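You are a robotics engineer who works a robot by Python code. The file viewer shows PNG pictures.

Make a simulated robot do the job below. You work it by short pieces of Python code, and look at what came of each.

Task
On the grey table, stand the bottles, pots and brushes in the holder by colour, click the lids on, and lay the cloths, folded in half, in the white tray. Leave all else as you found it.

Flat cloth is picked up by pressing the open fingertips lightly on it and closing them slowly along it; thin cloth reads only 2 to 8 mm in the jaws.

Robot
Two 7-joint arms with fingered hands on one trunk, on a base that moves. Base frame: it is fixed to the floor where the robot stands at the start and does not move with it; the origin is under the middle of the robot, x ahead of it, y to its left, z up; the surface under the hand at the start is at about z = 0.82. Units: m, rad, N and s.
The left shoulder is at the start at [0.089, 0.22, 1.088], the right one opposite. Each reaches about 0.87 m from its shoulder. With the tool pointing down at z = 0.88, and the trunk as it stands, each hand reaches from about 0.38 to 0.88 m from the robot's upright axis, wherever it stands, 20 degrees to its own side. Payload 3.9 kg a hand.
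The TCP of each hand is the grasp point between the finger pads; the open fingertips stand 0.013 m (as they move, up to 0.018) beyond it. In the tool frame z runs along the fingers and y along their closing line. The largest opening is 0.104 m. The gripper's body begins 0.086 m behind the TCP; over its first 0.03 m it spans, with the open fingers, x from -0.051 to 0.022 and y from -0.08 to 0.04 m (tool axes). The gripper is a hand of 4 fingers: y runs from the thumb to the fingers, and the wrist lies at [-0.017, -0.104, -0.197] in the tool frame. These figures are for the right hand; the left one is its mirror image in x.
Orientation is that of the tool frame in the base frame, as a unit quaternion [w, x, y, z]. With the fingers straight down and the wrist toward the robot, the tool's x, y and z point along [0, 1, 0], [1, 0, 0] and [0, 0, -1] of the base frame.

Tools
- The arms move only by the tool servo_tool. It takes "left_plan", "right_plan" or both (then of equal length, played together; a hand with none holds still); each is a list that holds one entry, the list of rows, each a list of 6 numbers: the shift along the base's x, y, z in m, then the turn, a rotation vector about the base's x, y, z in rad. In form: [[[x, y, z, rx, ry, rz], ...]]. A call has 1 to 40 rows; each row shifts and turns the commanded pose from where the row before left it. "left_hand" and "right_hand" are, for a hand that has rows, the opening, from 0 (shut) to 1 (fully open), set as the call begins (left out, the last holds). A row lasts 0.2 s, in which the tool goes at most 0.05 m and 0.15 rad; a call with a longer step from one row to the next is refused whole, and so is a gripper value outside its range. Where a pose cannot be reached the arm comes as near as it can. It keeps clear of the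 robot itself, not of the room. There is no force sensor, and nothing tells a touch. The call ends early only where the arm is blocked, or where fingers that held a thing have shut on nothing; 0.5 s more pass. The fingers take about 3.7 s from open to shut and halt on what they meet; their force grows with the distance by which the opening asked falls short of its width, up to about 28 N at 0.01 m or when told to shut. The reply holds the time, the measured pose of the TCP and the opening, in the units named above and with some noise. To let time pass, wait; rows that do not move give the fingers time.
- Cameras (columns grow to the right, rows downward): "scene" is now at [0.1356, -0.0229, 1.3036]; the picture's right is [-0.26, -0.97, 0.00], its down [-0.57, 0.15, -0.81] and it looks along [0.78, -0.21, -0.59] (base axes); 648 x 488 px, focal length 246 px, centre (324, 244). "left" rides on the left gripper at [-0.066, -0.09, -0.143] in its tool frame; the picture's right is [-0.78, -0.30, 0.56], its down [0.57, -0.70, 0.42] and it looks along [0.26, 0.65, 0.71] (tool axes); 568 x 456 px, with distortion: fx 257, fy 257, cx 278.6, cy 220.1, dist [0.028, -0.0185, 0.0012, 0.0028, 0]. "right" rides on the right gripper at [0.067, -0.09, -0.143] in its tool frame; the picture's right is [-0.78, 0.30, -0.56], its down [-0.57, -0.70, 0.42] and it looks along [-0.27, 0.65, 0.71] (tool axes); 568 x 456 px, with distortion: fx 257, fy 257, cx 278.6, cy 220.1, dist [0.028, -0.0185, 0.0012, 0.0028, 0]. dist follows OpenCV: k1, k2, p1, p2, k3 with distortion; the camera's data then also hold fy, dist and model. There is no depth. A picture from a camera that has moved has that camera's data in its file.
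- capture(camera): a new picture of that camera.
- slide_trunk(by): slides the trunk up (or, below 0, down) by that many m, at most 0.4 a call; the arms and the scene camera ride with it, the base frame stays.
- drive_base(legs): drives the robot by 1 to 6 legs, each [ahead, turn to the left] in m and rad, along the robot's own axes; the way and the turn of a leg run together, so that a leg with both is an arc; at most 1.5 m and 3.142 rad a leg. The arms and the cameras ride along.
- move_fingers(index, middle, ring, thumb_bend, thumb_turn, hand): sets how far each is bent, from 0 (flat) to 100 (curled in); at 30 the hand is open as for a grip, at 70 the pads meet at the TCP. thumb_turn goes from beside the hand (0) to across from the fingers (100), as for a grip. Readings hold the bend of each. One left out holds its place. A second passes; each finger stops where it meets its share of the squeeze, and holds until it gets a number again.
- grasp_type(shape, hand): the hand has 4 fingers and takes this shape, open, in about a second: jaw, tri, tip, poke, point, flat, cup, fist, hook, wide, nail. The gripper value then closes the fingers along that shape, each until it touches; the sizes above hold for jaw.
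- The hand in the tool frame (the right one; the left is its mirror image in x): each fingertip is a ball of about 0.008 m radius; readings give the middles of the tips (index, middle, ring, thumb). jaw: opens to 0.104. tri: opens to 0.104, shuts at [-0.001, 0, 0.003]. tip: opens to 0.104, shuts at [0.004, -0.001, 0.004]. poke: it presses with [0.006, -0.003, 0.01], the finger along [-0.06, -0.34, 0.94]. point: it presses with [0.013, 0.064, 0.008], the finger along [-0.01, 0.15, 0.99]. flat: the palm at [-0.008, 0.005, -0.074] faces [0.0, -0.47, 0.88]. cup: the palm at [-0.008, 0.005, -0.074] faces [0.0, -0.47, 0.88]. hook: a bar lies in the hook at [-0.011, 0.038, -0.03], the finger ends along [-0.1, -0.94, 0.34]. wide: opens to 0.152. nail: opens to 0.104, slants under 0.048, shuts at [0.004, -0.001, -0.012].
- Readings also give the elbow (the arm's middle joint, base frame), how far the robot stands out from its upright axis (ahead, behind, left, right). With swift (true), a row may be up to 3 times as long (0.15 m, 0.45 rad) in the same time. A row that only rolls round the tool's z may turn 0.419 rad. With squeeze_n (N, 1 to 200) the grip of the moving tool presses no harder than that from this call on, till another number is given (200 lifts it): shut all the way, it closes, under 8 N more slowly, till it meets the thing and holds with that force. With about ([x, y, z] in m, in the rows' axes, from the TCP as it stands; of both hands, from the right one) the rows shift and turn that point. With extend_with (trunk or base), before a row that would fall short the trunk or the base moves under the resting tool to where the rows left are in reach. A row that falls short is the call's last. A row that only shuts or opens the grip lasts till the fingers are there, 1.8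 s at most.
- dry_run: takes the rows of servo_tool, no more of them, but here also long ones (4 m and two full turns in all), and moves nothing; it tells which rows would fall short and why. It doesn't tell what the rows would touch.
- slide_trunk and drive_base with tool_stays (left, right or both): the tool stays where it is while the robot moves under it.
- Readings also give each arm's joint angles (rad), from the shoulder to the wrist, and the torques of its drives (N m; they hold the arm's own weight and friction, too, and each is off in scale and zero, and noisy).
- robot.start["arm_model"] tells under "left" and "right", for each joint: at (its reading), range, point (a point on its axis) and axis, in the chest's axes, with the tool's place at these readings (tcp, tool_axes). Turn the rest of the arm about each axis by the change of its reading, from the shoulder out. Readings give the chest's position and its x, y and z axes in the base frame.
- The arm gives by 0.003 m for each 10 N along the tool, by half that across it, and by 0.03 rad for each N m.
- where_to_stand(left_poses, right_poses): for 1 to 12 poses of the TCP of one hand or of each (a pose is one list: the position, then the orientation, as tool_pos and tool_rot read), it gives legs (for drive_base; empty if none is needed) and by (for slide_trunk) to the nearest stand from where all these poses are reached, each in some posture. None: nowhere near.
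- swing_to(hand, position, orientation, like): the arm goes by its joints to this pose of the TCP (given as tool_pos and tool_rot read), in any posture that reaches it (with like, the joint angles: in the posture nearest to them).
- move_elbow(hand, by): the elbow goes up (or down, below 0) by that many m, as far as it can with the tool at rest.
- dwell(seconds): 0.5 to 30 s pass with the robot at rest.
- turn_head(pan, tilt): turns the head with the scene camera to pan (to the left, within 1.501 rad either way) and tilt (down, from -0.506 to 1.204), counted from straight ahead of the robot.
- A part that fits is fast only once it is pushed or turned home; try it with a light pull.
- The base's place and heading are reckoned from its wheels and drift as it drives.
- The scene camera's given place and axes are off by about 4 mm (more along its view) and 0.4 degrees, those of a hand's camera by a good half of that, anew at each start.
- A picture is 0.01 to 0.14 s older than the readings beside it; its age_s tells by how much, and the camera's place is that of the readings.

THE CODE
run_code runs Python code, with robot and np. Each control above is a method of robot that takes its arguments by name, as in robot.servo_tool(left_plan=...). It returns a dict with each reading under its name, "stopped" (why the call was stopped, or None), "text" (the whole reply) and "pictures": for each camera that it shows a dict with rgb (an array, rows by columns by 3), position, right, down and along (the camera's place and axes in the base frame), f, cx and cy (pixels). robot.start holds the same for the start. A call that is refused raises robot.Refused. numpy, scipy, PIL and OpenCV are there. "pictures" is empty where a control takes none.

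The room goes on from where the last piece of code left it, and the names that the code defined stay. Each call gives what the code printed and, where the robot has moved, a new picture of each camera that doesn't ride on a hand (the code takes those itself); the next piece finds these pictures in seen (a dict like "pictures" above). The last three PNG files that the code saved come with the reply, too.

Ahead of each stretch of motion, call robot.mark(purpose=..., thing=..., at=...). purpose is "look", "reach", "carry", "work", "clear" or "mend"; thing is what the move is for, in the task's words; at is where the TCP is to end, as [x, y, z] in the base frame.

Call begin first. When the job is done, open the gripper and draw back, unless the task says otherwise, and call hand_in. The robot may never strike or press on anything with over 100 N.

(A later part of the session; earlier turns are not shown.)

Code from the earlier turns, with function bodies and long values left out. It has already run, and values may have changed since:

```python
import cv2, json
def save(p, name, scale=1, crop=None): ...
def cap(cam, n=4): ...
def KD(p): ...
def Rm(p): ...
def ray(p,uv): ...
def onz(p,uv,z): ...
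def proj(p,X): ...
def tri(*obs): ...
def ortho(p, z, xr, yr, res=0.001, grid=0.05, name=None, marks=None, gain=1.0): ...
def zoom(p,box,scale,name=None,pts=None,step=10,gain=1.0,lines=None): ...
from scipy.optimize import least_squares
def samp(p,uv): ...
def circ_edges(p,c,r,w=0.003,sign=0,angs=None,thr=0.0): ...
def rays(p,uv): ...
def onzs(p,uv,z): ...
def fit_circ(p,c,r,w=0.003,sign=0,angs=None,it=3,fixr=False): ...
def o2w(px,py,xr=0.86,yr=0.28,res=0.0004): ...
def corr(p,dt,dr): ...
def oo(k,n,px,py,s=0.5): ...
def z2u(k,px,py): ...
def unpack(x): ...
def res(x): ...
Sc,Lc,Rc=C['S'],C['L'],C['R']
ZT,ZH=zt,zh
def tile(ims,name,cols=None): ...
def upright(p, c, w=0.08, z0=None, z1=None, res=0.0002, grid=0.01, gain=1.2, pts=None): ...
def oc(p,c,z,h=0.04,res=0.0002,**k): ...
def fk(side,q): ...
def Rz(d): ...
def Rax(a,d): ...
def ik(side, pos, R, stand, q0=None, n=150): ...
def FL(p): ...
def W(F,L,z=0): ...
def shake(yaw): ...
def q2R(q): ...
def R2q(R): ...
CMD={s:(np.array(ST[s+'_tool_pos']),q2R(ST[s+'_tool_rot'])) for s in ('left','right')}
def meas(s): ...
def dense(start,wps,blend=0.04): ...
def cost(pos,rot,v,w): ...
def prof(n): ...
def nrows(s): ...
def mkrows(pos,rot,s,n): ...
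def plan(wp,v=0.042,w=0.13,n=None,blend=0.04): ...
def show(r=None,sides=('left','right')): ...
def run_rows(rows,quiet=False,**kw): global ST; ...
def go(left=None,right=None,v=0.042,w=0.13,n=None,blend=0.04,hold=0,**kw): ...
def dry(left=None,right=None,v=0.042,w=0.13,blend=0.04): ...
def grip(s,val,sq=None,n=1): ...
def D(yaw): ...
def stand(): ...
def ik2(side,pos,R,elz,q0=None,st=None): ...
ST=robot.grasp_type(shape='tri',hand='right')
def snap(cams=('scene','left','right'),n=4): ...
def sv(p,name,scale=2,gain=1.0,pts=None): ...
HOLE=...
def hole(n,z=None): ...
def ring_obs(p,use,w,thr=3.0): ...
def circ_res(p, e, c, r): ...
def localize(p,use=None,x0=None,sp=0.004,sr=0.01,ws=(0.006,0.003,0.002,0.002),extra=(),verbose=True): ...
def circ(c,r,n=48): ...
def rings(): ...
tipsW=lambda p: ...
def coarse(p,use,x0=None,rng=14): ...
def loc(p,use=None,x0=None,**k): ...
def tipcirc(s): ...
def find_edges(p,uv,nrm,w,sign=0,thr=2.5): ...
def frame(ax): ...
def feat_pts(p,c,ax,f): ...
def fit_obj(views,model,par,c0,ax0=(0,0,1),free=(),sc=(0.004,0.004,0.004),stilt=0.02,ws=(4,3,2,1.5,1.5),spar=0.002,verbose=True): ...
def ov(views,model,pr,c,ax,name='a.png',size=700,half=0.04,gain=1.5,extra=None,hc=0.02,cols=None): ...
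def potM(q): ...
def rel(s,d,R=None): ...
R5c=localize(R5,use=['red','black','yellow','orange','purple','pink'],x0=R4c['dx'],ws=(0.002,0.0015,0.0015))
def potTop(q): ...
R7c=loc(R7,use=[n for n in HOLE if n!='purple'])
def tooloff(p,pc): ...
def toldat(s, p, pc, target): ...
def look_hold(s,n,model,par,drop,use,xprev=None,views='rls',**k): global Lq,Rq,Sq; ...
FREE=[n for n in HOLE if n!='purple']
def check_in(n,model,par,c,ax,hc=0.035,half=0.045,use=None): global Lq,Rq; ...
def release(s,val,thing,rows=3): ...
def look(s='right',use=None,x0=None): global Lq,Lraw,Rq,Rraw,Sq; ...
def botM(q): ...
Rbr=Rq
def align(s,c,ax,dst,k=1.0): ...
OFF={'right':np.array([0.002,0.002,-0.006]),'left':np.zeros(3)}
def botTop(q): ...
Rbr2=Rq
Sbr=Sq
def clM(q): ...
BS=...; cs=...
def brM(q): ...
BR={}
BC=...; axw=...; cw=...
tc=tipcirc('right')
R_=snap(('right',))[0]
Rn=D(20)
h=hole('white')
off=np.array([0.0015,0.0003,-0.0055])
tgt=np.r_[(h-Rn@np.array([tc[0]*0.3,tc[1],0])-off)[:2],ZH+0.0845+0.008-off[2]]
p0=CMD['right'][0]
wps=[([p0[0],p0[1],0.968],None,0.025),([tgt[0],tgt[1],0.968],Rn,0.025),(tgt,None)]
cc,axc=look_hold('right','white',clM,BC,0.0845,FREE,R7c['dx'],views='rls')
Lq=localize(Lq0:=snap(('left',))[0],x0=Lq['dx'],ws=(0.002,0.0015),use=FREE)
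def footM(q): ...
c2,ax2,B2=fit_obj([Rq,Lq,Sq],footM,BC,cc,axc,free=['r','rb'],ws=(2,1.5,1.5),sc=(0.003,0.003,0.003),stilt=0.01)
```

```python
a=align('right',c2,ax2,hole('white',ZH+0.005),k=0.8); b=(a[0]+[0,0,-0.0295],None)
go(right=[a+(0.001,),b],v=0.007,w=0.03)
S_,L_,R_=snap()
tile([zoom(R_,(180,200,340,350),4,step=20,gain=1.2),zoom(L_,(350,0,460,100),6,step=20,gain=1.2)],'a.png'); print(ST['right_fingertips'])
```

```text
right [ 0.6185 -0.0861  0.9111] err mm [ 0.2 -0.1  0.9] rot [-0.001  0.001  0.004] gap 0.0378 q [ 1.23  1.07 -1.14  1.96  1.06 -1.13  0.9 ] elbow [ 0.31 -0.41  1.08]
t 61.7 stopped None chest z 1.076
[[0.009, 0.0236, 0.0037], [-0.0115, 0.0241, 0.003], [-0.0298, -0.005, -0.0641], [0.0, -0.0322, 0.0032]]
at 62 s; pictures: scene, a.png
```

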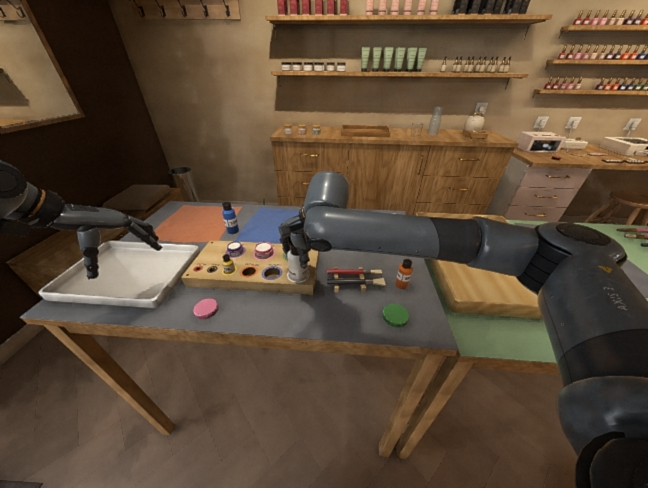

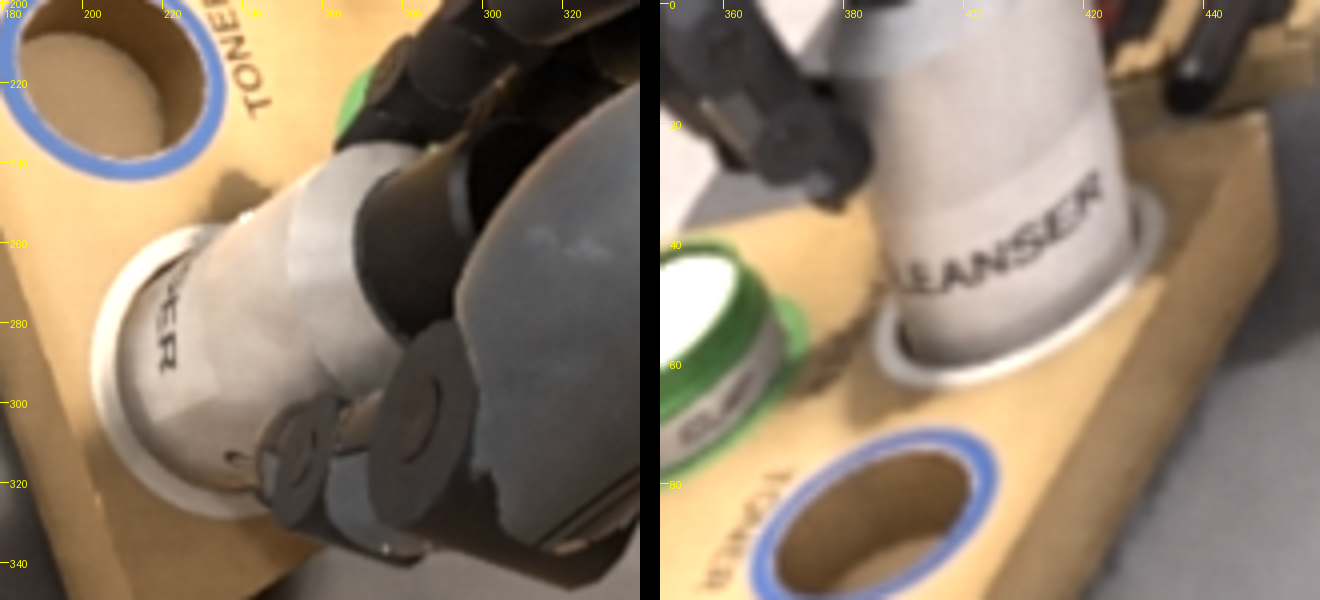

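```python
release('right',0.62,'cleanser bottle (white)')
FREE.remove('white')
p0=CMD['right'][0]; off=np.array([0.000,-0.0035,-0.0045])
tgt=np.r_[cs[:2],0.925]-off
robot.mark(purpose='reach',thing='serum bottle (orange)',at=[tgt[0],tgt[1],0.872])
go(right=[([p0[0],p0[1],0.99],None,0.02),([tgt[0]+0.015,tgt[1]+0.06,0.97],D(20),0.06),(tgt,D(20))],v=0.038)
look(x0=Rbr2['dx'])
cs2,_,_=fit_obj([Rq,Sq],botM,BS,cs,sc=(0.003,0.003,0.0005),stilt=0.003,ws=(4,3,2,1.5,1.5))
ov([Rq,Sq],botM,BS,cs2,np.array([0,0,1.]),gain=1.2,half=0.05,hc=0.04); sv(Rq,'b.png',pts=rings(),gain=1.2)
```

```text
right [ 0.5413 -0.3518  0.9305] err mm [-0.2 -0.7  1. ] rot [ 0.002  0.003 -0.001] gap 0.065 q [ 0.95  1.89 -0.97  2.14  1.68 -0.76  0.26] elbow [ 0.11 -0.5   1.17]
t 66.1 stopped None chest z 1.0755
scene corr mm [ 2.8 -1.5 -4.4] mrad [-7.7  2.6 -2.6] bias -0.3 {'blue': (44, 0.11), 'orange': (57, 0.12), 'black': (20, 0.26), 'red': (24, 0.2)}
left corr mm [-1.8  9.6  1.9] mrad [-0.8 -8.5 -0.7] bias -0.27 {'blue': (50, 0.13), 'orange': (60, 0.07), 'black': (21, 0.14), 'red': (24, 0.07)}
right corr mm [ 1.3 -7.6 -1.2] mrad [-7.3  7.9 -7.8] bias -0.0 {'blue': (11, 0.72)}
off [ 0.0023 -0.0087 -0.004 ]
c [ 0.5431 -0.3556  0.8134] ax [-0.001 -0.     1.   ] sd mm [0.26 0.2  0.35] {} inl [('r', 51), ('s', 133)]
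at 66 s; pictures: scene, a.png, b.png
```

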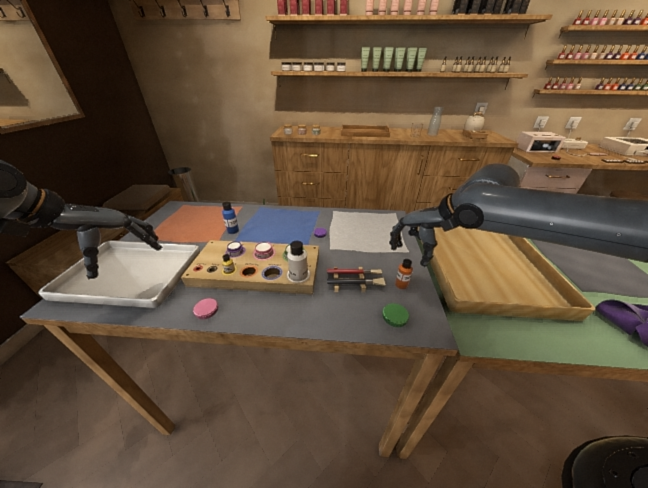

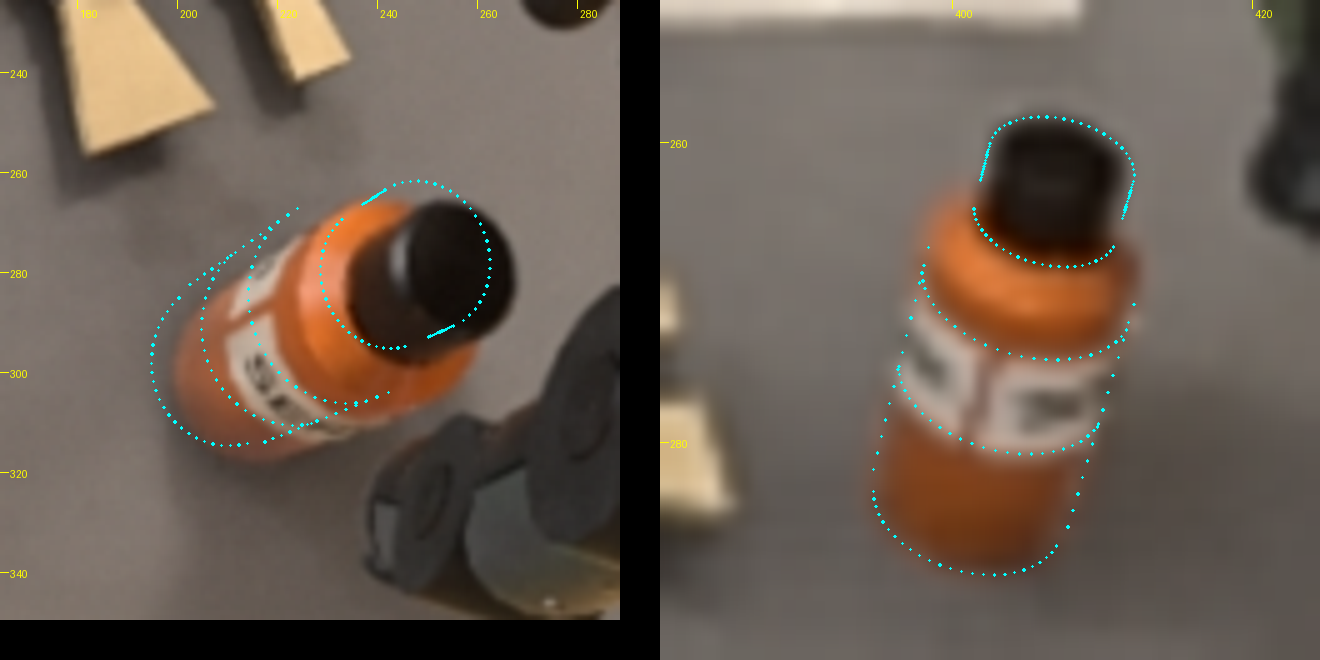

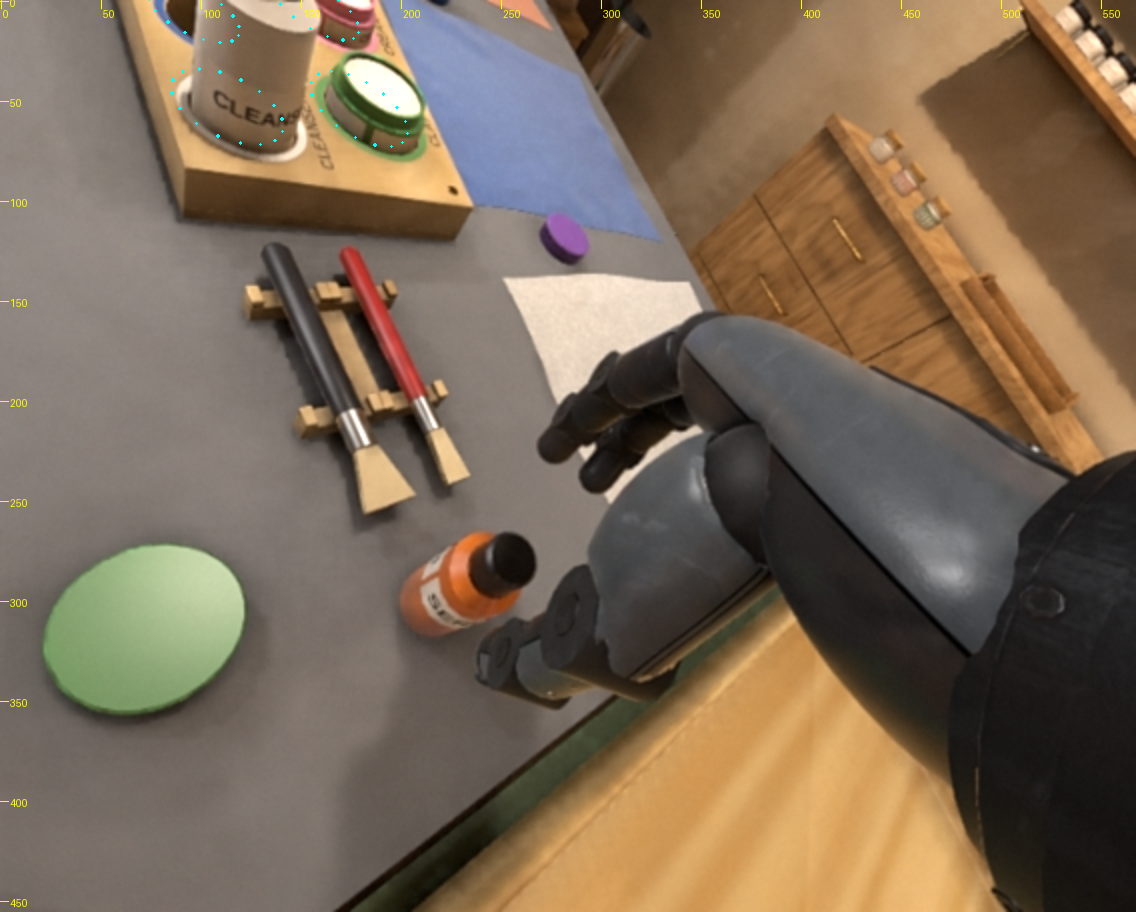

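```python
RECT=[0.5752,0.7421,0.0805,0.4246]
OCC={'purple':(0.0225,0.873),'pink':(0.027,0.873),'green':(0.0295,0.873),'yellow':(0.0138,0.898),'white':(0.025,0.945)}
EXTRA=[]  # (centre, r, sign)
def hand_mask(cam):
    m=np.zeros((456,568),np.uint8)
    poly=np.array([(335,165),(352,152),(440,178),(530,226),(568,222),(568,456),(490,456),(470,392),(420,350),(384,298),(340,332),(322,352),(284,358),(232,348),(232,320),(250,290),(268,275),(290,268),(296,248),(268,250),(256,238),(268,205),(296,175)])
    if cam=='left': poly=np.c_[559-poly[:,0],poly[:,1]]; poly[poly[:,0]<0,0]=0
    cv2.fillPoly(m,[poly.astype(np.int32)],1); return m>0
HM={c:hand_mask(c) for c in('left','right')}
def map_edges():
    Q=[];T=[];S=[];G=[]
    def addc(c,r,sg,g,n=None):
        n=n or int(np.clip(r*1800,16,48)); a=np.linspace(0,2*np.pi,n,endpoint=False); u=np.c_[np.cos(a),np.sin(a),0*a]
        Q.append(c+r*u);T.append(np.c_[-u[:,1],u[:,0],0*a]);S.append(np.full(n,sg));G.extend([g]*n)
    for n in HOLE:
        addc(hole(n),HOLE[n][2]+0.0053,0,n+'_o')
        if n not in OCC: addc(hole(n),HOLE[n][2],1,n+'_i')
    for c,r,sg in EXTRA: addc(np.array(c),r,sg,'x')
    F0,F1,L0,L1=RECT
    for g,a,b in (('front',(F0,L1),(F0,L0)),('right',(F0,L0),(F1,L0)),('back',(F1,L0),(F1,L1)),('left',(F1,L1),(F0,L1))):
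        A=W(*a,ZH);B=W(*b,ZH); n=int(np.linalg.norm(B-A)/0.006); t=np.linspace(0.03,0.97,n)[:,None]
        Q.append(A+(B-A)*t);T.append(np.tile((B-A)/np.linalg.norm(B-A),(n,1)));S.append(np.zeros(n));G.extend([g]*n)
    return np.concatenate(Q),np.concatenate(T),np.concatenate(S),np.array(G)
def visible(p,Q):
    o=np.array(p['position']); ok=np.ones(len(Q),bool)
    for n,(r,zt) in OCC.items():
        c=hole(n); d=o-Q; t1=np.clip((zt-Q[:,2])/d[:,2],0,1)
        t=np.clip(((c-Q)[:,:2]*d[:,:2]).sum(1)/(d[:,:2]**2).sum(1),0,t1)
        ok&=~((np.linalg.norm((Q+d*t[:,None]-c)[:,:2],axis=1)<r+0.001)&(t1>0.002))
    uv=proj(p,Q); H,Wd=p['rgb'].shape[:2]; ok&=(uv[:,0]>3)&(uv[:,0]<Wd-4)&(uv[:,1]>3)&(uv[:,1]<H-4)
    if p['cam'] in HM: ok[ok]&=~HM[p['cam']][uv[ok,1].astype(int),uv[ok,0].astype(int)]
    return ok
def uvn(p,Q,T):
    a=proj(p,Q); t=proj(p,Q+T*1e-4)-a; t/=np.linalg.norm(t,axis=1)[:,None]+1e-12
    return a,np.c_[-t[:,1],t[:,0]]
def loc2(p,x0=None,rng=10,sp=0.004,sr=0.008,ws=(4,3,2,1.5,1.5),verbose=True,groups=False):
    x=np.zeros(6) if x0 is None else np.array(x0[:6],float); xp=x.copy()
    Q,T,S,G=map_edges(); q=corr(p,x[:3],x[3:]); v=visible(q,Q); Q,T,S,G=Q[v],T[v],S[v],G[v]
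    if rng:
        im=cv2.GaussianBlur(np.asarray(p['rgb'],np.float32),(0,0),0.8); gx=cv2.Sobel(im,cv2.CV_32F,1,0)/8; gy=cv2.Sobel(im,cv2.CV_32F,0,1)/8
        a,nr=uvn(q,Q,T); best=(-1,0,0); H,Wd=im.shape[:2]
        for du in range(-rng,rng+1):
            for dv in range(-rng,rng+1):
                u=np.clip((a[:,0]+du).round().astype(int),0,Wd-1); w_=np.clip((a[:,1]+dv).round().astype(int),0,H-1)
                g=gx[w_,u]*nr[:,:1]+gy[w_,u]*nr[:,1:]; s=np.minimum(np.where(S==0,np.linalg.norm(g,axis=1),np.maximum(0,S*g.sum(1)/1.7)),15).sum()
                if s>best[0]: best=(s,du,dv)
        tg=a+best[1:]
        x=least_squares(lambda y: np.r_[(proj(corr(p,y[:3],y[3:]),Q)-tg).ravel()/np.sqrt(len(a))/0.5,(y[:3]-xp[:3])/sp,(y[3:]-xp[3:])/sr],x,x_scale=1e-3).x
    for w in ws:
        q=corr(p,x[:3],x[3:]); a,nr=uvn(q,Q,T); E_=a.copy(); ok=np.zeros(len(a),bool)
        # keep the window inside the ring's width
        wid=np.abs(((proj(q,Q+np.cross(T,[0,0,1.])*0.0053)-a)*nr).sum(1))
        for sg in (0,1,-1):
            m=S==sg
            if m.any(): E_[m],ok[m],_=find_edges(p,a[m],nr[m],w,sg)
        isring=np.array([g[-2:]=='_o' for g in G]); ok&=~(isring&((wid<2.0)|(np.abs(((E_-a)*nr).sum(1))>0.55*wid)))
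        def raw(x):
            a,nr=uvn(corr(p,x[:3],x[3:]),Q[ok],T[ok]); return ((E_[ok]-a)*nr).sum(1)
        def f(x):
            r=raw(x)/0.3; s=max(1,w/1.2); r=np.sign(r)*s*np.sqrt(np.log1p((r/s)**2))*0.5
            return np.r_[r,(x[:3]-xp[:3])/sp,(x[3:]-xp[3:])/sr]
        x=least_squares(f,x,x_scale=1e-3).x
    q=corr(p,x[:3],x[3:]); q['dx']=x; r=raw(x); q['inl']=int((np.abs(r)<0.5).sum())
    if verbose: print(p['cam'],'corr mm',(x[:3]*1000).round(1),'mrad',(x[3:]*1000).round(1),'inl %d/%d/%d'%(q['inl'],ok.sum(),len(ok)),'med %.2f'%np.median(np.abs(r)))
    if groups: print({g:(int((G[ok]==g).sum()),round(float(np.median(r[G[ok]==g])),2)) for g in sorted(set(G[ok]))})
    return q
def mappts(p): Q=map_edges()[0]; return Q[visible(p,Q)]
Rq=loc2(Rraw,Rbr2['dx'],groups=True); print(tooloff(Rraw,Rq))
_=loc2(Lraw,Lq['dx'],groups=True)
cs2,_,_=fit_obj([Rq,Sq],botM,BS,cs,sc=(0.003,0.003,0.0005),stilt=0.003,ws=(4,3,2,1.5,1.5))
ov([Rq,Sq],botM,BS,cs2,np.array([0,0,1.]),gain=1.2,half=0.05,hc=0.04); zoom(Rq,(0,0,330,280),4,'b.png',pts=mappts(Rq),step=20)
```

```text
right corr mm [ 0.1 -3.  -1.8] mrad [-3.7 10.   1.3] inl 133/156/157 med 0.11
{np.str_('back'): (25, 0.01), np.str_('blue_i'): (7, -0.1), np.str_('blue_o'): (8, -0.1), np.str_('front'): (18, 0.08), np.str_('green_o'): (32, 0.04), np.str_('pink_o'): (8, -0.1), np.str_('right'): (27, 0.05), np.str_('white_o'): (31, -0.3)}
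[ 0.00109105 -0.00262651 -0.0049373 ]
left corr mm [0.1 9.6 2.4] mrad [-0.2 -2.4 -1.2] inl 400/481/486 med 0.22
{np.str_('back'): (23, -0.03), np.str_('black_i'): (16, -0.45), np.str_('black_o'): (24, -0.19), np.str_('blue_i'): (39, -0.56), np.str_('blue_o'): (48, -0.08), np.str_('front'): (57, 0.25), np.str_('green_o'): (27, 0.0), np.str_('left'): (5, 0.57), np.str_('orange_i'): (33, -0.31), np.str_('orange_o'): (42, -0.03), np.str_('pink_o'): (26, -0.44), np.str_('purple_o'): (32, -0.02), np.str_('red_i'): (16, -0.24), np.str_('red_o'): (22, -0.18), np.str_('right'): (13, -0.28), np.str_('white_o'): (32, -0.16), np.str_('yellow_o'): (26, -0.26)}
c [ 0.5427 -0.3542  0.814 ] ax [-0.004 -0.     1.   ] sd mm [0.2  0.15 0.32] {} inl [('r', 137), ('s', 128)]
at 66 s; pictures: a.png, b.png
```

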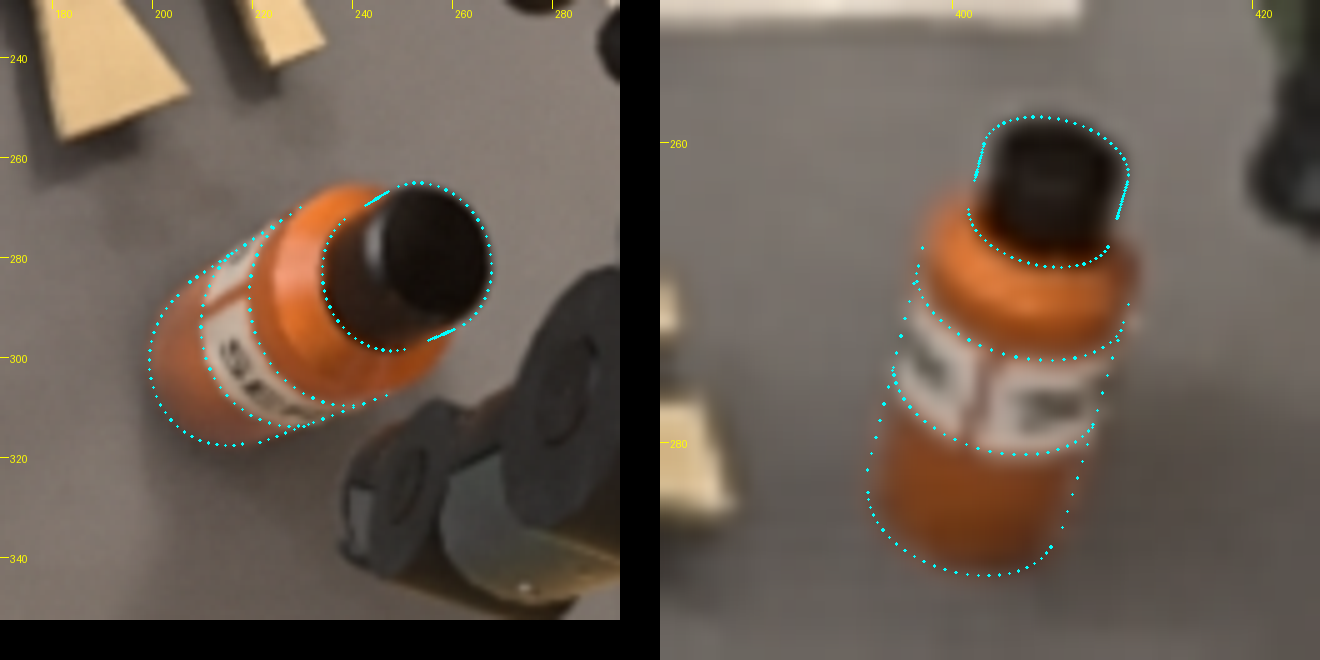

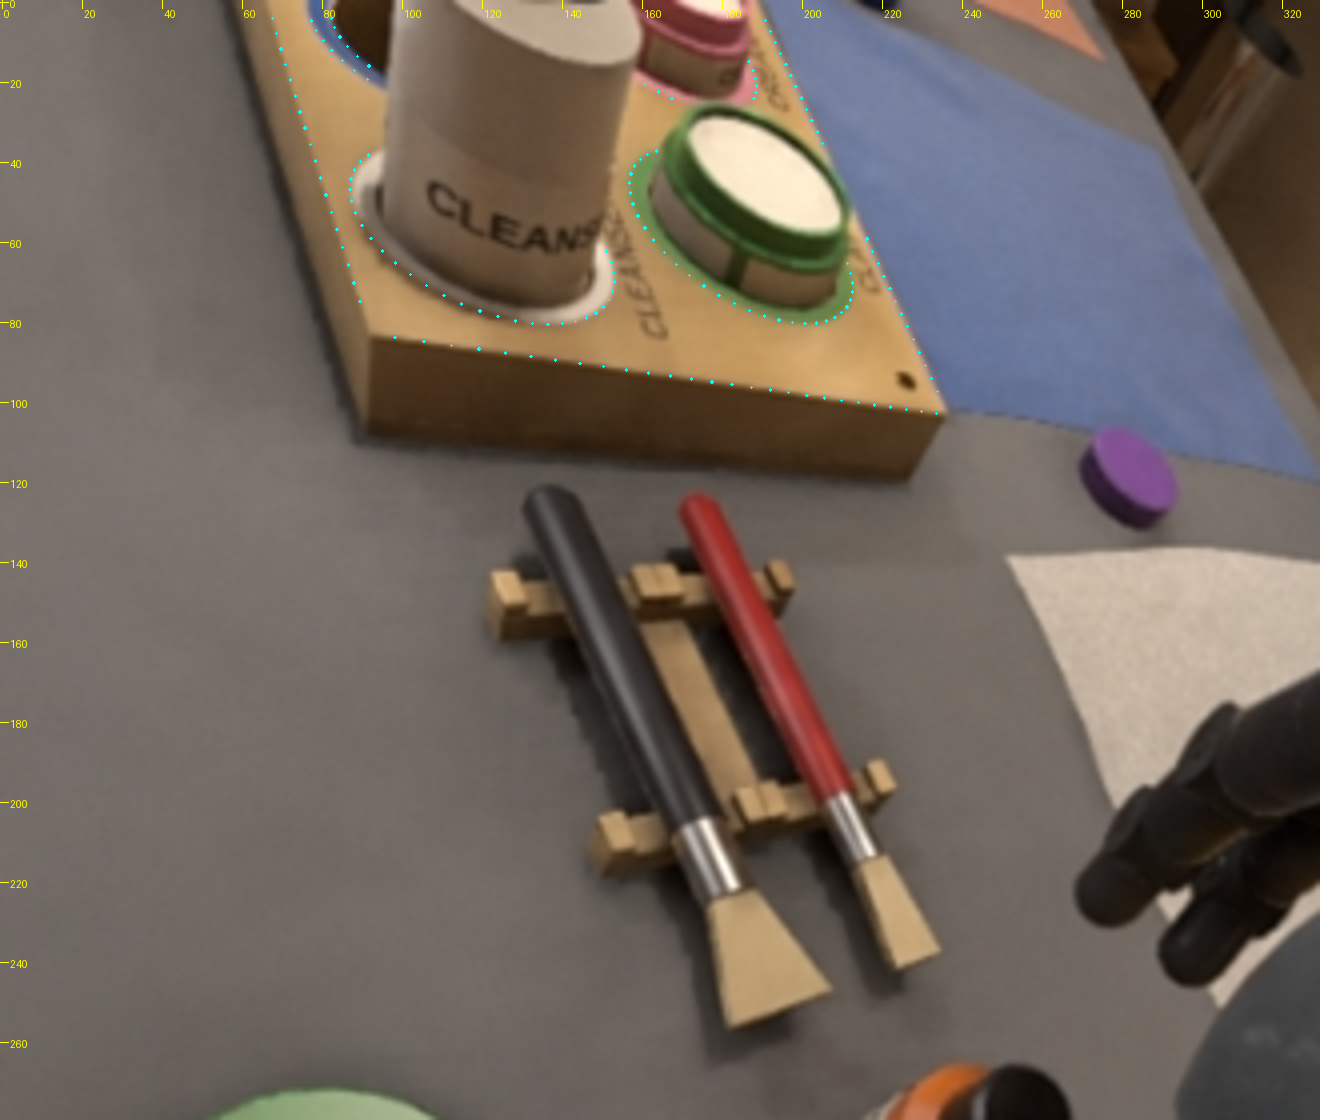

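```python
Rbr3=Rq
tgt=toldat('right',Rraw,Rq,[cs2[0],cs2[1],0.867])
go(right=[([tgt[0],tgt[1],0.918],None,0.008),(tgt,None)],v=0.018,right_hand=0.54)
grip('right',0.0,sq=10)
tc=tipcirc('right'); print(tc,ST['right_fingertips'])
assert 0.022<ST['right_finger_gap']<0.038
Rn=D(9); h=hole('orange'); off=np.array([0.0015,0.002,-0.0055])
tgt=np.r_[(h-Rn@np.array([tc[0]*0.3,tc[1]+0.001,0])-off)[:2],ZH+0.052+0.008-off[2]]
p0=CMD['right'][0]
wps=[([p0[0],p0[1],0.95],None,0.04),([0.525,-0.14,0.98],D(25),0.07),([0.56,0.01,0.98],D(20),0.05),([tgt[0],tgt[1],0.955],Rn,0.025),(tgt,None)]
dry(right=wps)
robot.mark(purpose='carry',thing='serum bottle (orange)',at=[tgt[0],tgt[1],0.882])
go(right=wps,v=0.038)
def look2(r0=None,l0=None,cams='slr'):
    global Sq,Lq,Rq,Rraw,Lraw,Sraw
    Sraw,Lraw,Rraw=snap()
    if 's' in cams: Sq=loc2(Sraw,Sq['dx'],rng=0,sp=0.0005,sr=0.001,ws=(1.5,1.5))
    if 'l' in cams: Lq=loc2(Lraw,Lq['dx'] if l0 is None else l0); OFF['left']=tooloff(Lraw,Lq)
    if 'r' in cams: Rq=loc2(Rraw,Rq['dx'] if r0 is None else r0); OFF['right']=tooloff(Rraw,Rq)
    print('OFF',{k:v.round(4) for k,v in OFF.items()})
def held(s,n,model,par,drop,V,**k):
    tc=tipcirc(s); c0=meas(s)[0]+OFF[s]+meas(s)[1]@[tc[0]*0.3,tc[1]+0.001,drop]; print('guess',c0.round(4))
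    c,ax,_=fit_obj(V,model,par,c0,ws=(4,3,2,1.5,1.5),sc=(0.003,0.003,0.003),**k)
    print('to hole mm',((hole(n)-c)*1000).round(2))
    ov(V[:2],model,par,c,ax,extra=circ(hole(n),HOLE[n][2]),half=max(0.045,drop*0.8),hc=drop*0.55,gain=1.2)
    return c,ax
look2(r0=R5c['dx'])
cc,axc=held('right','orange',botM,BS,0.052,[Rq,Lq,Sq],stilt=0.04)
sv(Rq,'b.png',pts=mappts(Rq),gain=1.2)
```

```text
right [ 0.5424 -0.3511  0.8731] err mm [0.7 0.1 1.7] rot [0.001 0.002 0.002] gap 0.0566 q [ 0.85  1.84 -1.03  2.14  1.51 -0.64  0.32] elbow [ 0.12 -0.5   1.16]
t 67.6 stopped None chest z 1.0755
right [ 0.5426 -0.3513  0.873 ] err mm [ 0.9 -0.1  1.6] rot [ 0.001  0.002 -0.001] gap 0.0234 q [ 0.85  1.84 -1.03  2.14  1.51 -0.64  0.32] elbow [ 0.12 -0.5   1.16]
t 69.7 stopped None chest z 1.0755
[-0.00064124 -0.00207559  0.02242498] [[0.0078, 0.0187, 0.0052], [-0.0114, 0.0176, 0.0041], [-0.0296, -0.0075, -0.0582], [-0.0008, -0.0245, 0.0029]]
16 rows: every row is in reach
right fingertips at the last pose, as now bent (base frame): [[0.679, 0.049, 0.91], [0.681, 0.03, 0.911], [0.66, 0.007, 0.973], [0.637, 0.033, 0.912]]
right [0.6618 0.0379 0.9139] err mm [ 0.1 -0.3  0.3] rot [ 0.    -0.003  0.001] gap 0.0234 q [ 1.44  0.63 -1.27  1.59  0.96 -1.26  1.18] elbow [ 0.37 -0.29  1.08]
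t 73.7 stopped None chest z 1.0739
scene corr mm [ 2.8 -1.5 -4.4] mrad [-8.   2.8 -2.8] inl 190/259/506 med 0.29
left corr mm [-0.1  9.6  2.9] mrad [ 1.4 -2.2 -0.6] inl 336/457/486 med 0.26
right corr mm [ 1.   3.1 -3.3] mrad [-4.5  9.2 -4.3] inl 310/339/354 med 0.17
OFF {'right': array([ 0.0019,  0.0023, -0.0062]), 'left': array([0.0002, 0.0097, 0.0031])}
guess [0.6625 0.0395 0.8557]
c [0.6629 0.0385 0.856 ] ax [-0.014  0.039  0.999] sd mm [0.16 0.17 0.22] {} inl [('r', 92), ('l', 108), ('s', 83)]
to hole mm [-0.74  1.39 -7.93]
at 74 s; pictures: scene, a.png, b.png
```

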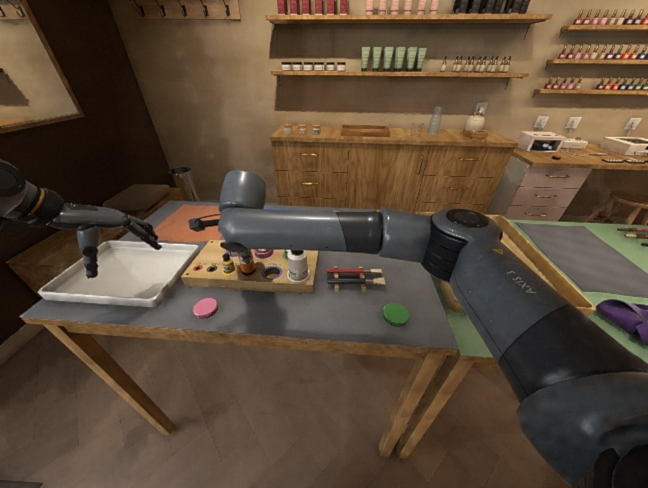

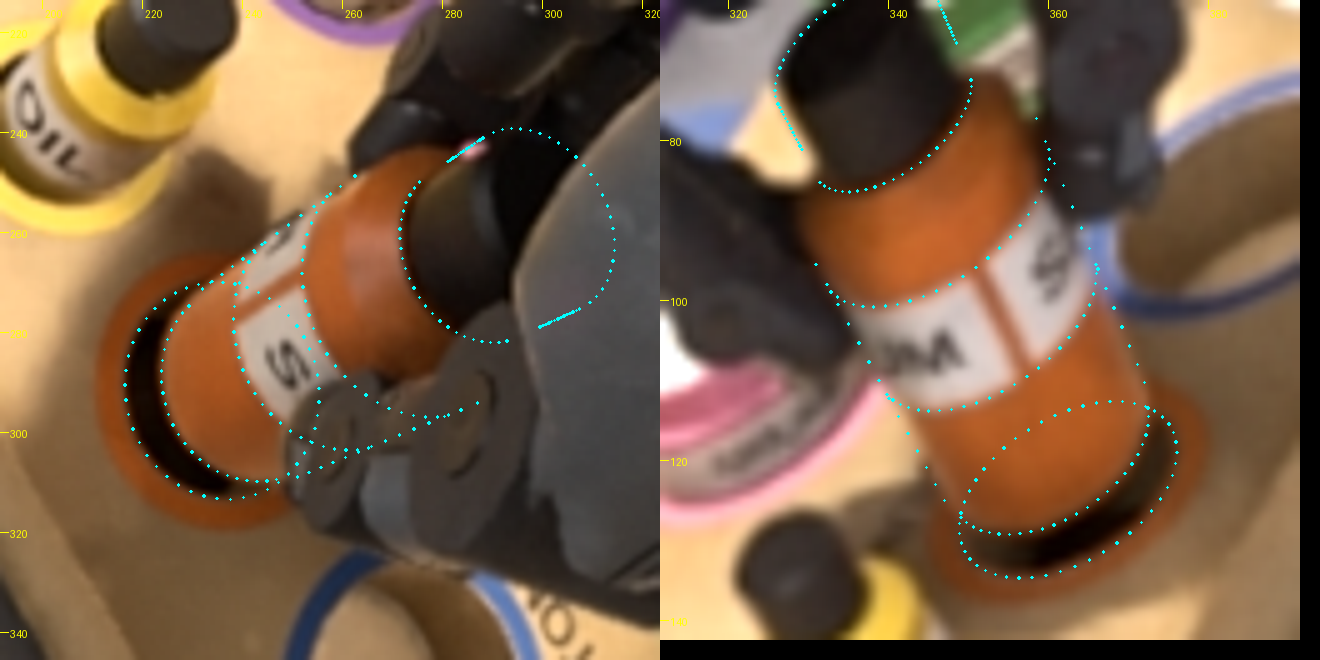

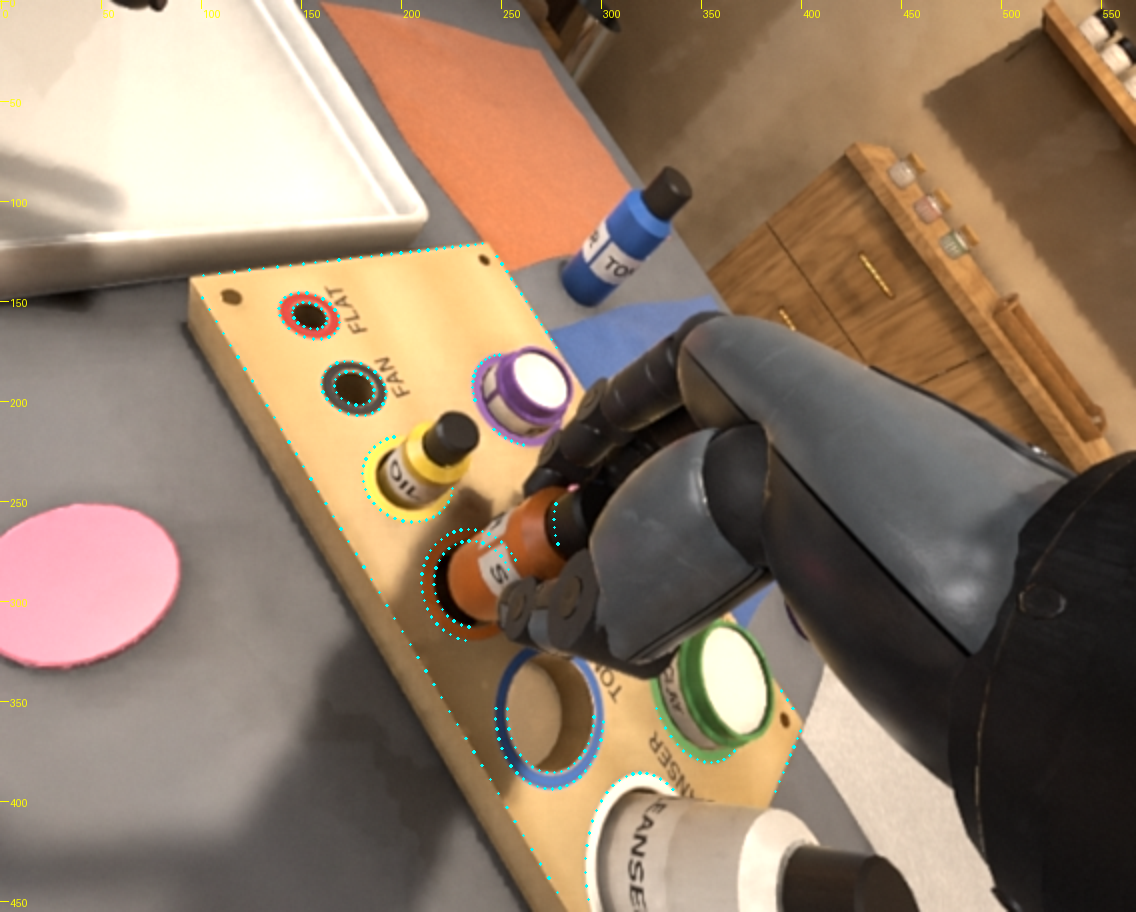

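```python
a=align('right',cc,axc,hole('orange',ZH+0.004),k=0.9); b=(a[0]+[0,0,-0.0285],None)
go(right=[a+(0.001,),b],v=0.007,w=0.03)
look2()
c3,ax3,_=fit_obj([Rq,Lq],botTop,BS,hole('orange',0.824),ws=(3,2,1.5),stilt=0.01)
print('to hole mm',((hole('orange')-c3)*1000).round(2)); ov([Rq,Lq],botTop,BS,c3,ax3,hc=0.05,gain=1.2)
# brushes, from the best views
for n in BR:
    c_,a_,p_=BR[n]; BR[n]=fit_obj([Rbr,Rbr2,Rbr3,Rc,Sbr],brM,p_,np.r_[c_[:2],0.8345],a_*[1,1,0],free=['r'],ws=(3,2,1.5,1.5),stilt=0.02)
ov([Rbr,Rbr2,Rbr3],brM,BR['red'][2],BR['red'][0],BR['red'][1],'b.png',size=520,half=0.06,hc=0.05,extra=feat_pts(Rbr3,BR['black'][0],BR['black'][1],('s',0.0,0,0.1))[2])
```

```text
right [0.6622 0.0378 0.8817] err mm [0.6 0.  0.5] rot [-0.001  0.     0.001] gap 0.0234 q [ 1.38  0.63 -1.28  1.59  0.92 -1.2   1.2 ] elbow [ 0.37 -0.3   1.06]
t 75.4 stopped None chest z 1.0739
scene corr mm [ 2.8 -1.5 -4.4] mrad [-8.4  2.6 -2.9] inl 168/251/506 med 0.31
left corr mm [-0.2  8.7  4.4] mrad [ 4.  -0.1  0.5] inl 329/441/489 med 0.29
right corr mm [ 1.3  2.6 -3.4] mrad [-3.9  9.7 -4.7] inl 285/319/327 med 0.19
OFF {'right': array([ 0.0021,  0.002 , -0.0064]), 'left': array([-0.0002,  0.0094,  0.0043])}
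c [0.6626 0.0397 0.8239] ax [-0.002  0.004  1.   ] sd mm [0.67 0.62 0.3 ] {} inl [('r', 49), ('l', 53)]
to hole mm [-0.44  0.12 24.13]
c [ 0.6275 -0.1679  0.8311] ax [-0.263 -0.965 -0.001] sd mm [1.07 3.86 0.56] {'r': np.float64(6.07)} inl [('r', 54), ('r', 53), ('r', 51), ('r', 54), ('s', 30)]
c [ 0.5887 -0.1564  0.8329] ax [-0.265 -0.964 -0.009] sd mm [1.07 3.86 0.49] {'r': np.float64(7.31)} inl [('r', 44), ('r', 33), ('r', 43), ('r', 41), ('s', 27)]
at 75 s; pictures: scene, a.png, b.png
```

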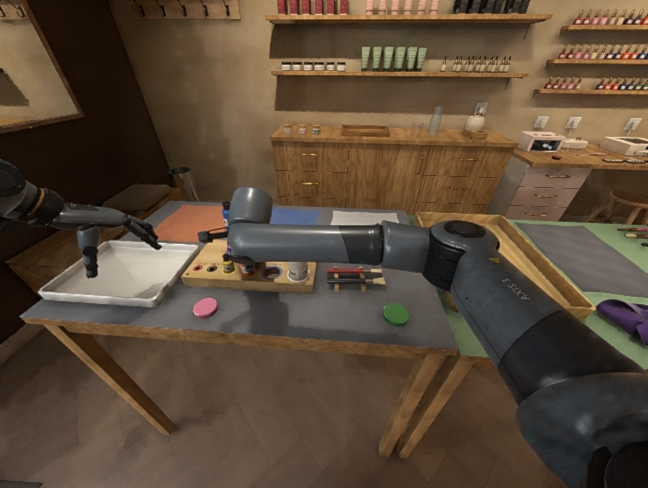

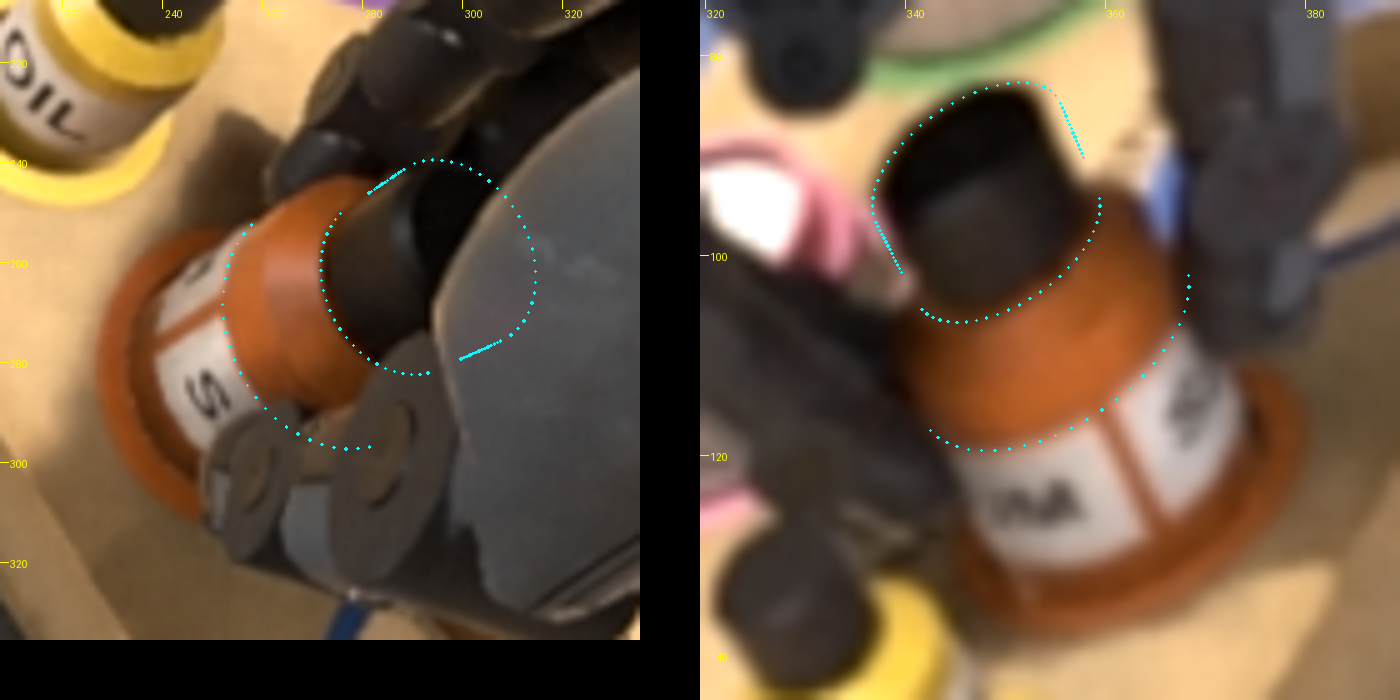

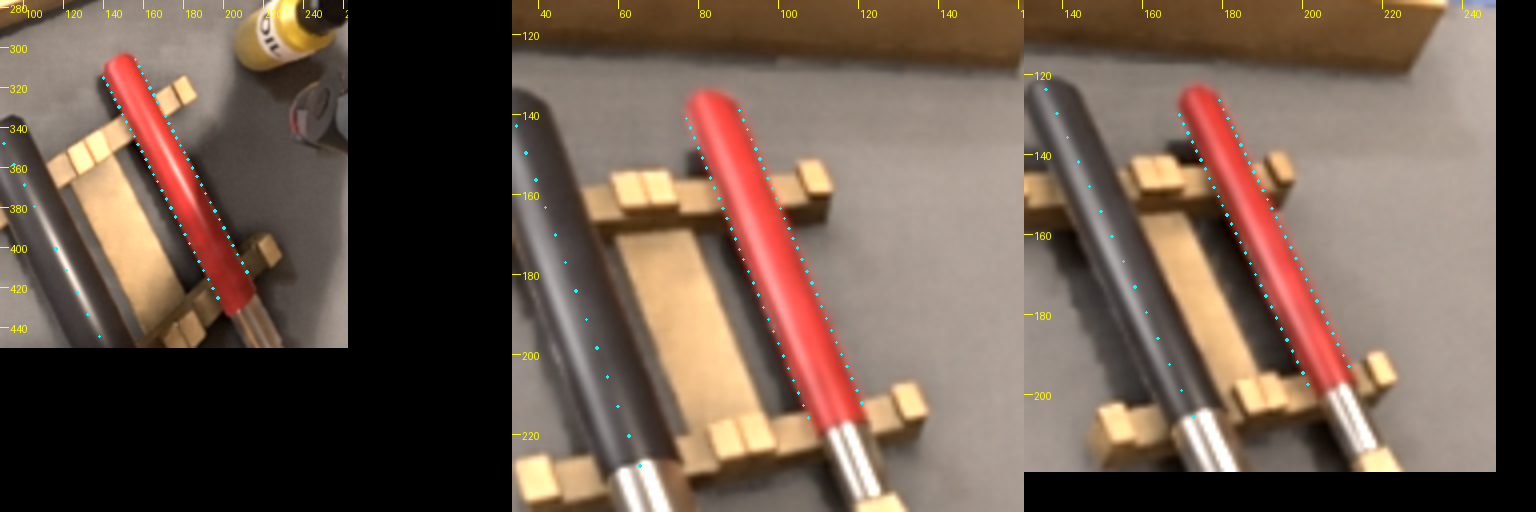

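```python
release('right',0.48,'serum bottle (orange)')
OCC['orange']=(0.018,0.906)
cb,ab,pb=BR['black']; ab=ab*[1,1,0]/np.linalg.norm(ab[:2])
yawB=np.degrees(np.arctan2(ab[0],-ab[1])); print(yawB)
gB=np.r_[(cb+ab*0.066)[:2],0.8325]; print(gB)
robot.mark(purpose='reach',thing='black brush',at=(gB+[0,0,0.004]).tolist())
ST=robot.grasp_type(shape='tri',hand='left')
p0=CMD['right'][0]; l0=CMD['left'][0]
offL=np.array([-0.001,0.002,0.003])
wr=[([p0[0],p0[1],0.99],None,0.03),([0.62,-0.15,1.0],D(15),0.05),([0.60,-0.46,1.0],D(22))]
wl=[(l0+[0,0,0.04],None,0.03),([0.55,0.0,1.0],D(-25),0.08),(np.r_[gB[:2],1.0]-offL,D(yawB),0.06),(np.r_[gB[:2],0.875]-offL,None)]
rows=plan({'left':wl}); rr=plan({'right':wr})['right']
n=len(rows['left'])+2
rows={'left':np.r_[np.zeros((2,6)),rows['left']],'right':np.r_[rr,np.zeros((n-len(rr),6))]}
print(n,len(rr),robot.dry_run(left_plan=[rows['left'].tolist()],right_plan=[rows['right'].tolist()])['text'])
pl=l0+np.cumsum(rows['left'][:,:3],0); pr_=p0+np.cumsum(rows['right'][:,:3],0); print(np.linalg.norm(pl-pr_,axis=1).round(2))
run_rows(rows,left_hand=0.25)
look2(r0=Rbr2['dx'],l0=np.array([0,0.003,0.003,0,0,0]))
sv(Lq,'a.png',pts=np.r_[mappts(Lq)],gain=1.2); sv(Rq,'b.png',pts=mappts(Rq),gain=1.2)
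zoom(Lraw,(230,200,350,340),6,'c.png',pts=tipsW(Lraw),gain=1.6)
print(ST['left_fingertips'])
```

```text
-15.374932192087961
[ 0.57121527 -0.22002739  0.8325    ]
19 16 every row is in reach
left fingertips at the last pose, as now bent (base frame): [[0.626, -0.249, 0.869], [0.633, -0.227, 0.868], [0.573, -0.191, 0.923], [0.514, -0.206, 0.871]]
right fingertips at the last pose, as now bent (base frame): [[0.627, -0.439, 0.997], [0.635, -0.458, 0.997], [0.605, -0.491, 1.055], [0.569, -0.473, 0.998]]
[0.24 0.23 0.24 0.25 0.25 0.25 0.26 0.26 0.26 0.26 0.26 0.26 0.26 0.26
 0.25 0.25 0.25 0.27 0.27]
left [ 0.5719 -0.2218  0.8715] err mm [-0.3  0.2 -0.5] rot [ 0.     0.003 -0.003] gap 0.0246 q [ 1.43  0.14 -1.27  1.38  0.78 -1.35  1.3 ] elbow [0.37 0.16 1.04]
right [ 0.6005 -0.4603  1.0002] err mm [ 0.5 -0.3  0.2] rot [ 0.002 -0.001 -0.004] gap 0.0502 q [ 1.03  1.69 -0.85  1.59  1.91 -1.08 -0.2 ] elbow [ 0.16 -0.49  1.15]
t 82.5 stopped None chest z 1.077
scene corr mm [ 2.6 -1.5 -4.6] mrad [-8.4  3.4 -2.8] inl 93/184/445 med 0.49
left corr mm [ 1.8 -0.7  2.4] mrad [6.6 2.2 6.7] inl 105/125/125 med 0.24
right corr mm [ 2.1 -0.8 -1. ] mrad [-5.8 11.2 -1. ] inl 74/93/116 med 0.12
OFF {'right': array([ 0.0028, -0.0009, -0.0043]), 'left': array([0.0012, 0.001 , 0.0025])}
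[[-0.0089, 0.0209, 0.0038], [0.011, 0.0214, 0.0041], [0.0295, -0.0072, -0.0543], [-0.0003, -0.0221, 0.0028]]
at 82 s; pictures: scene, a.png, b.png, c.png
```

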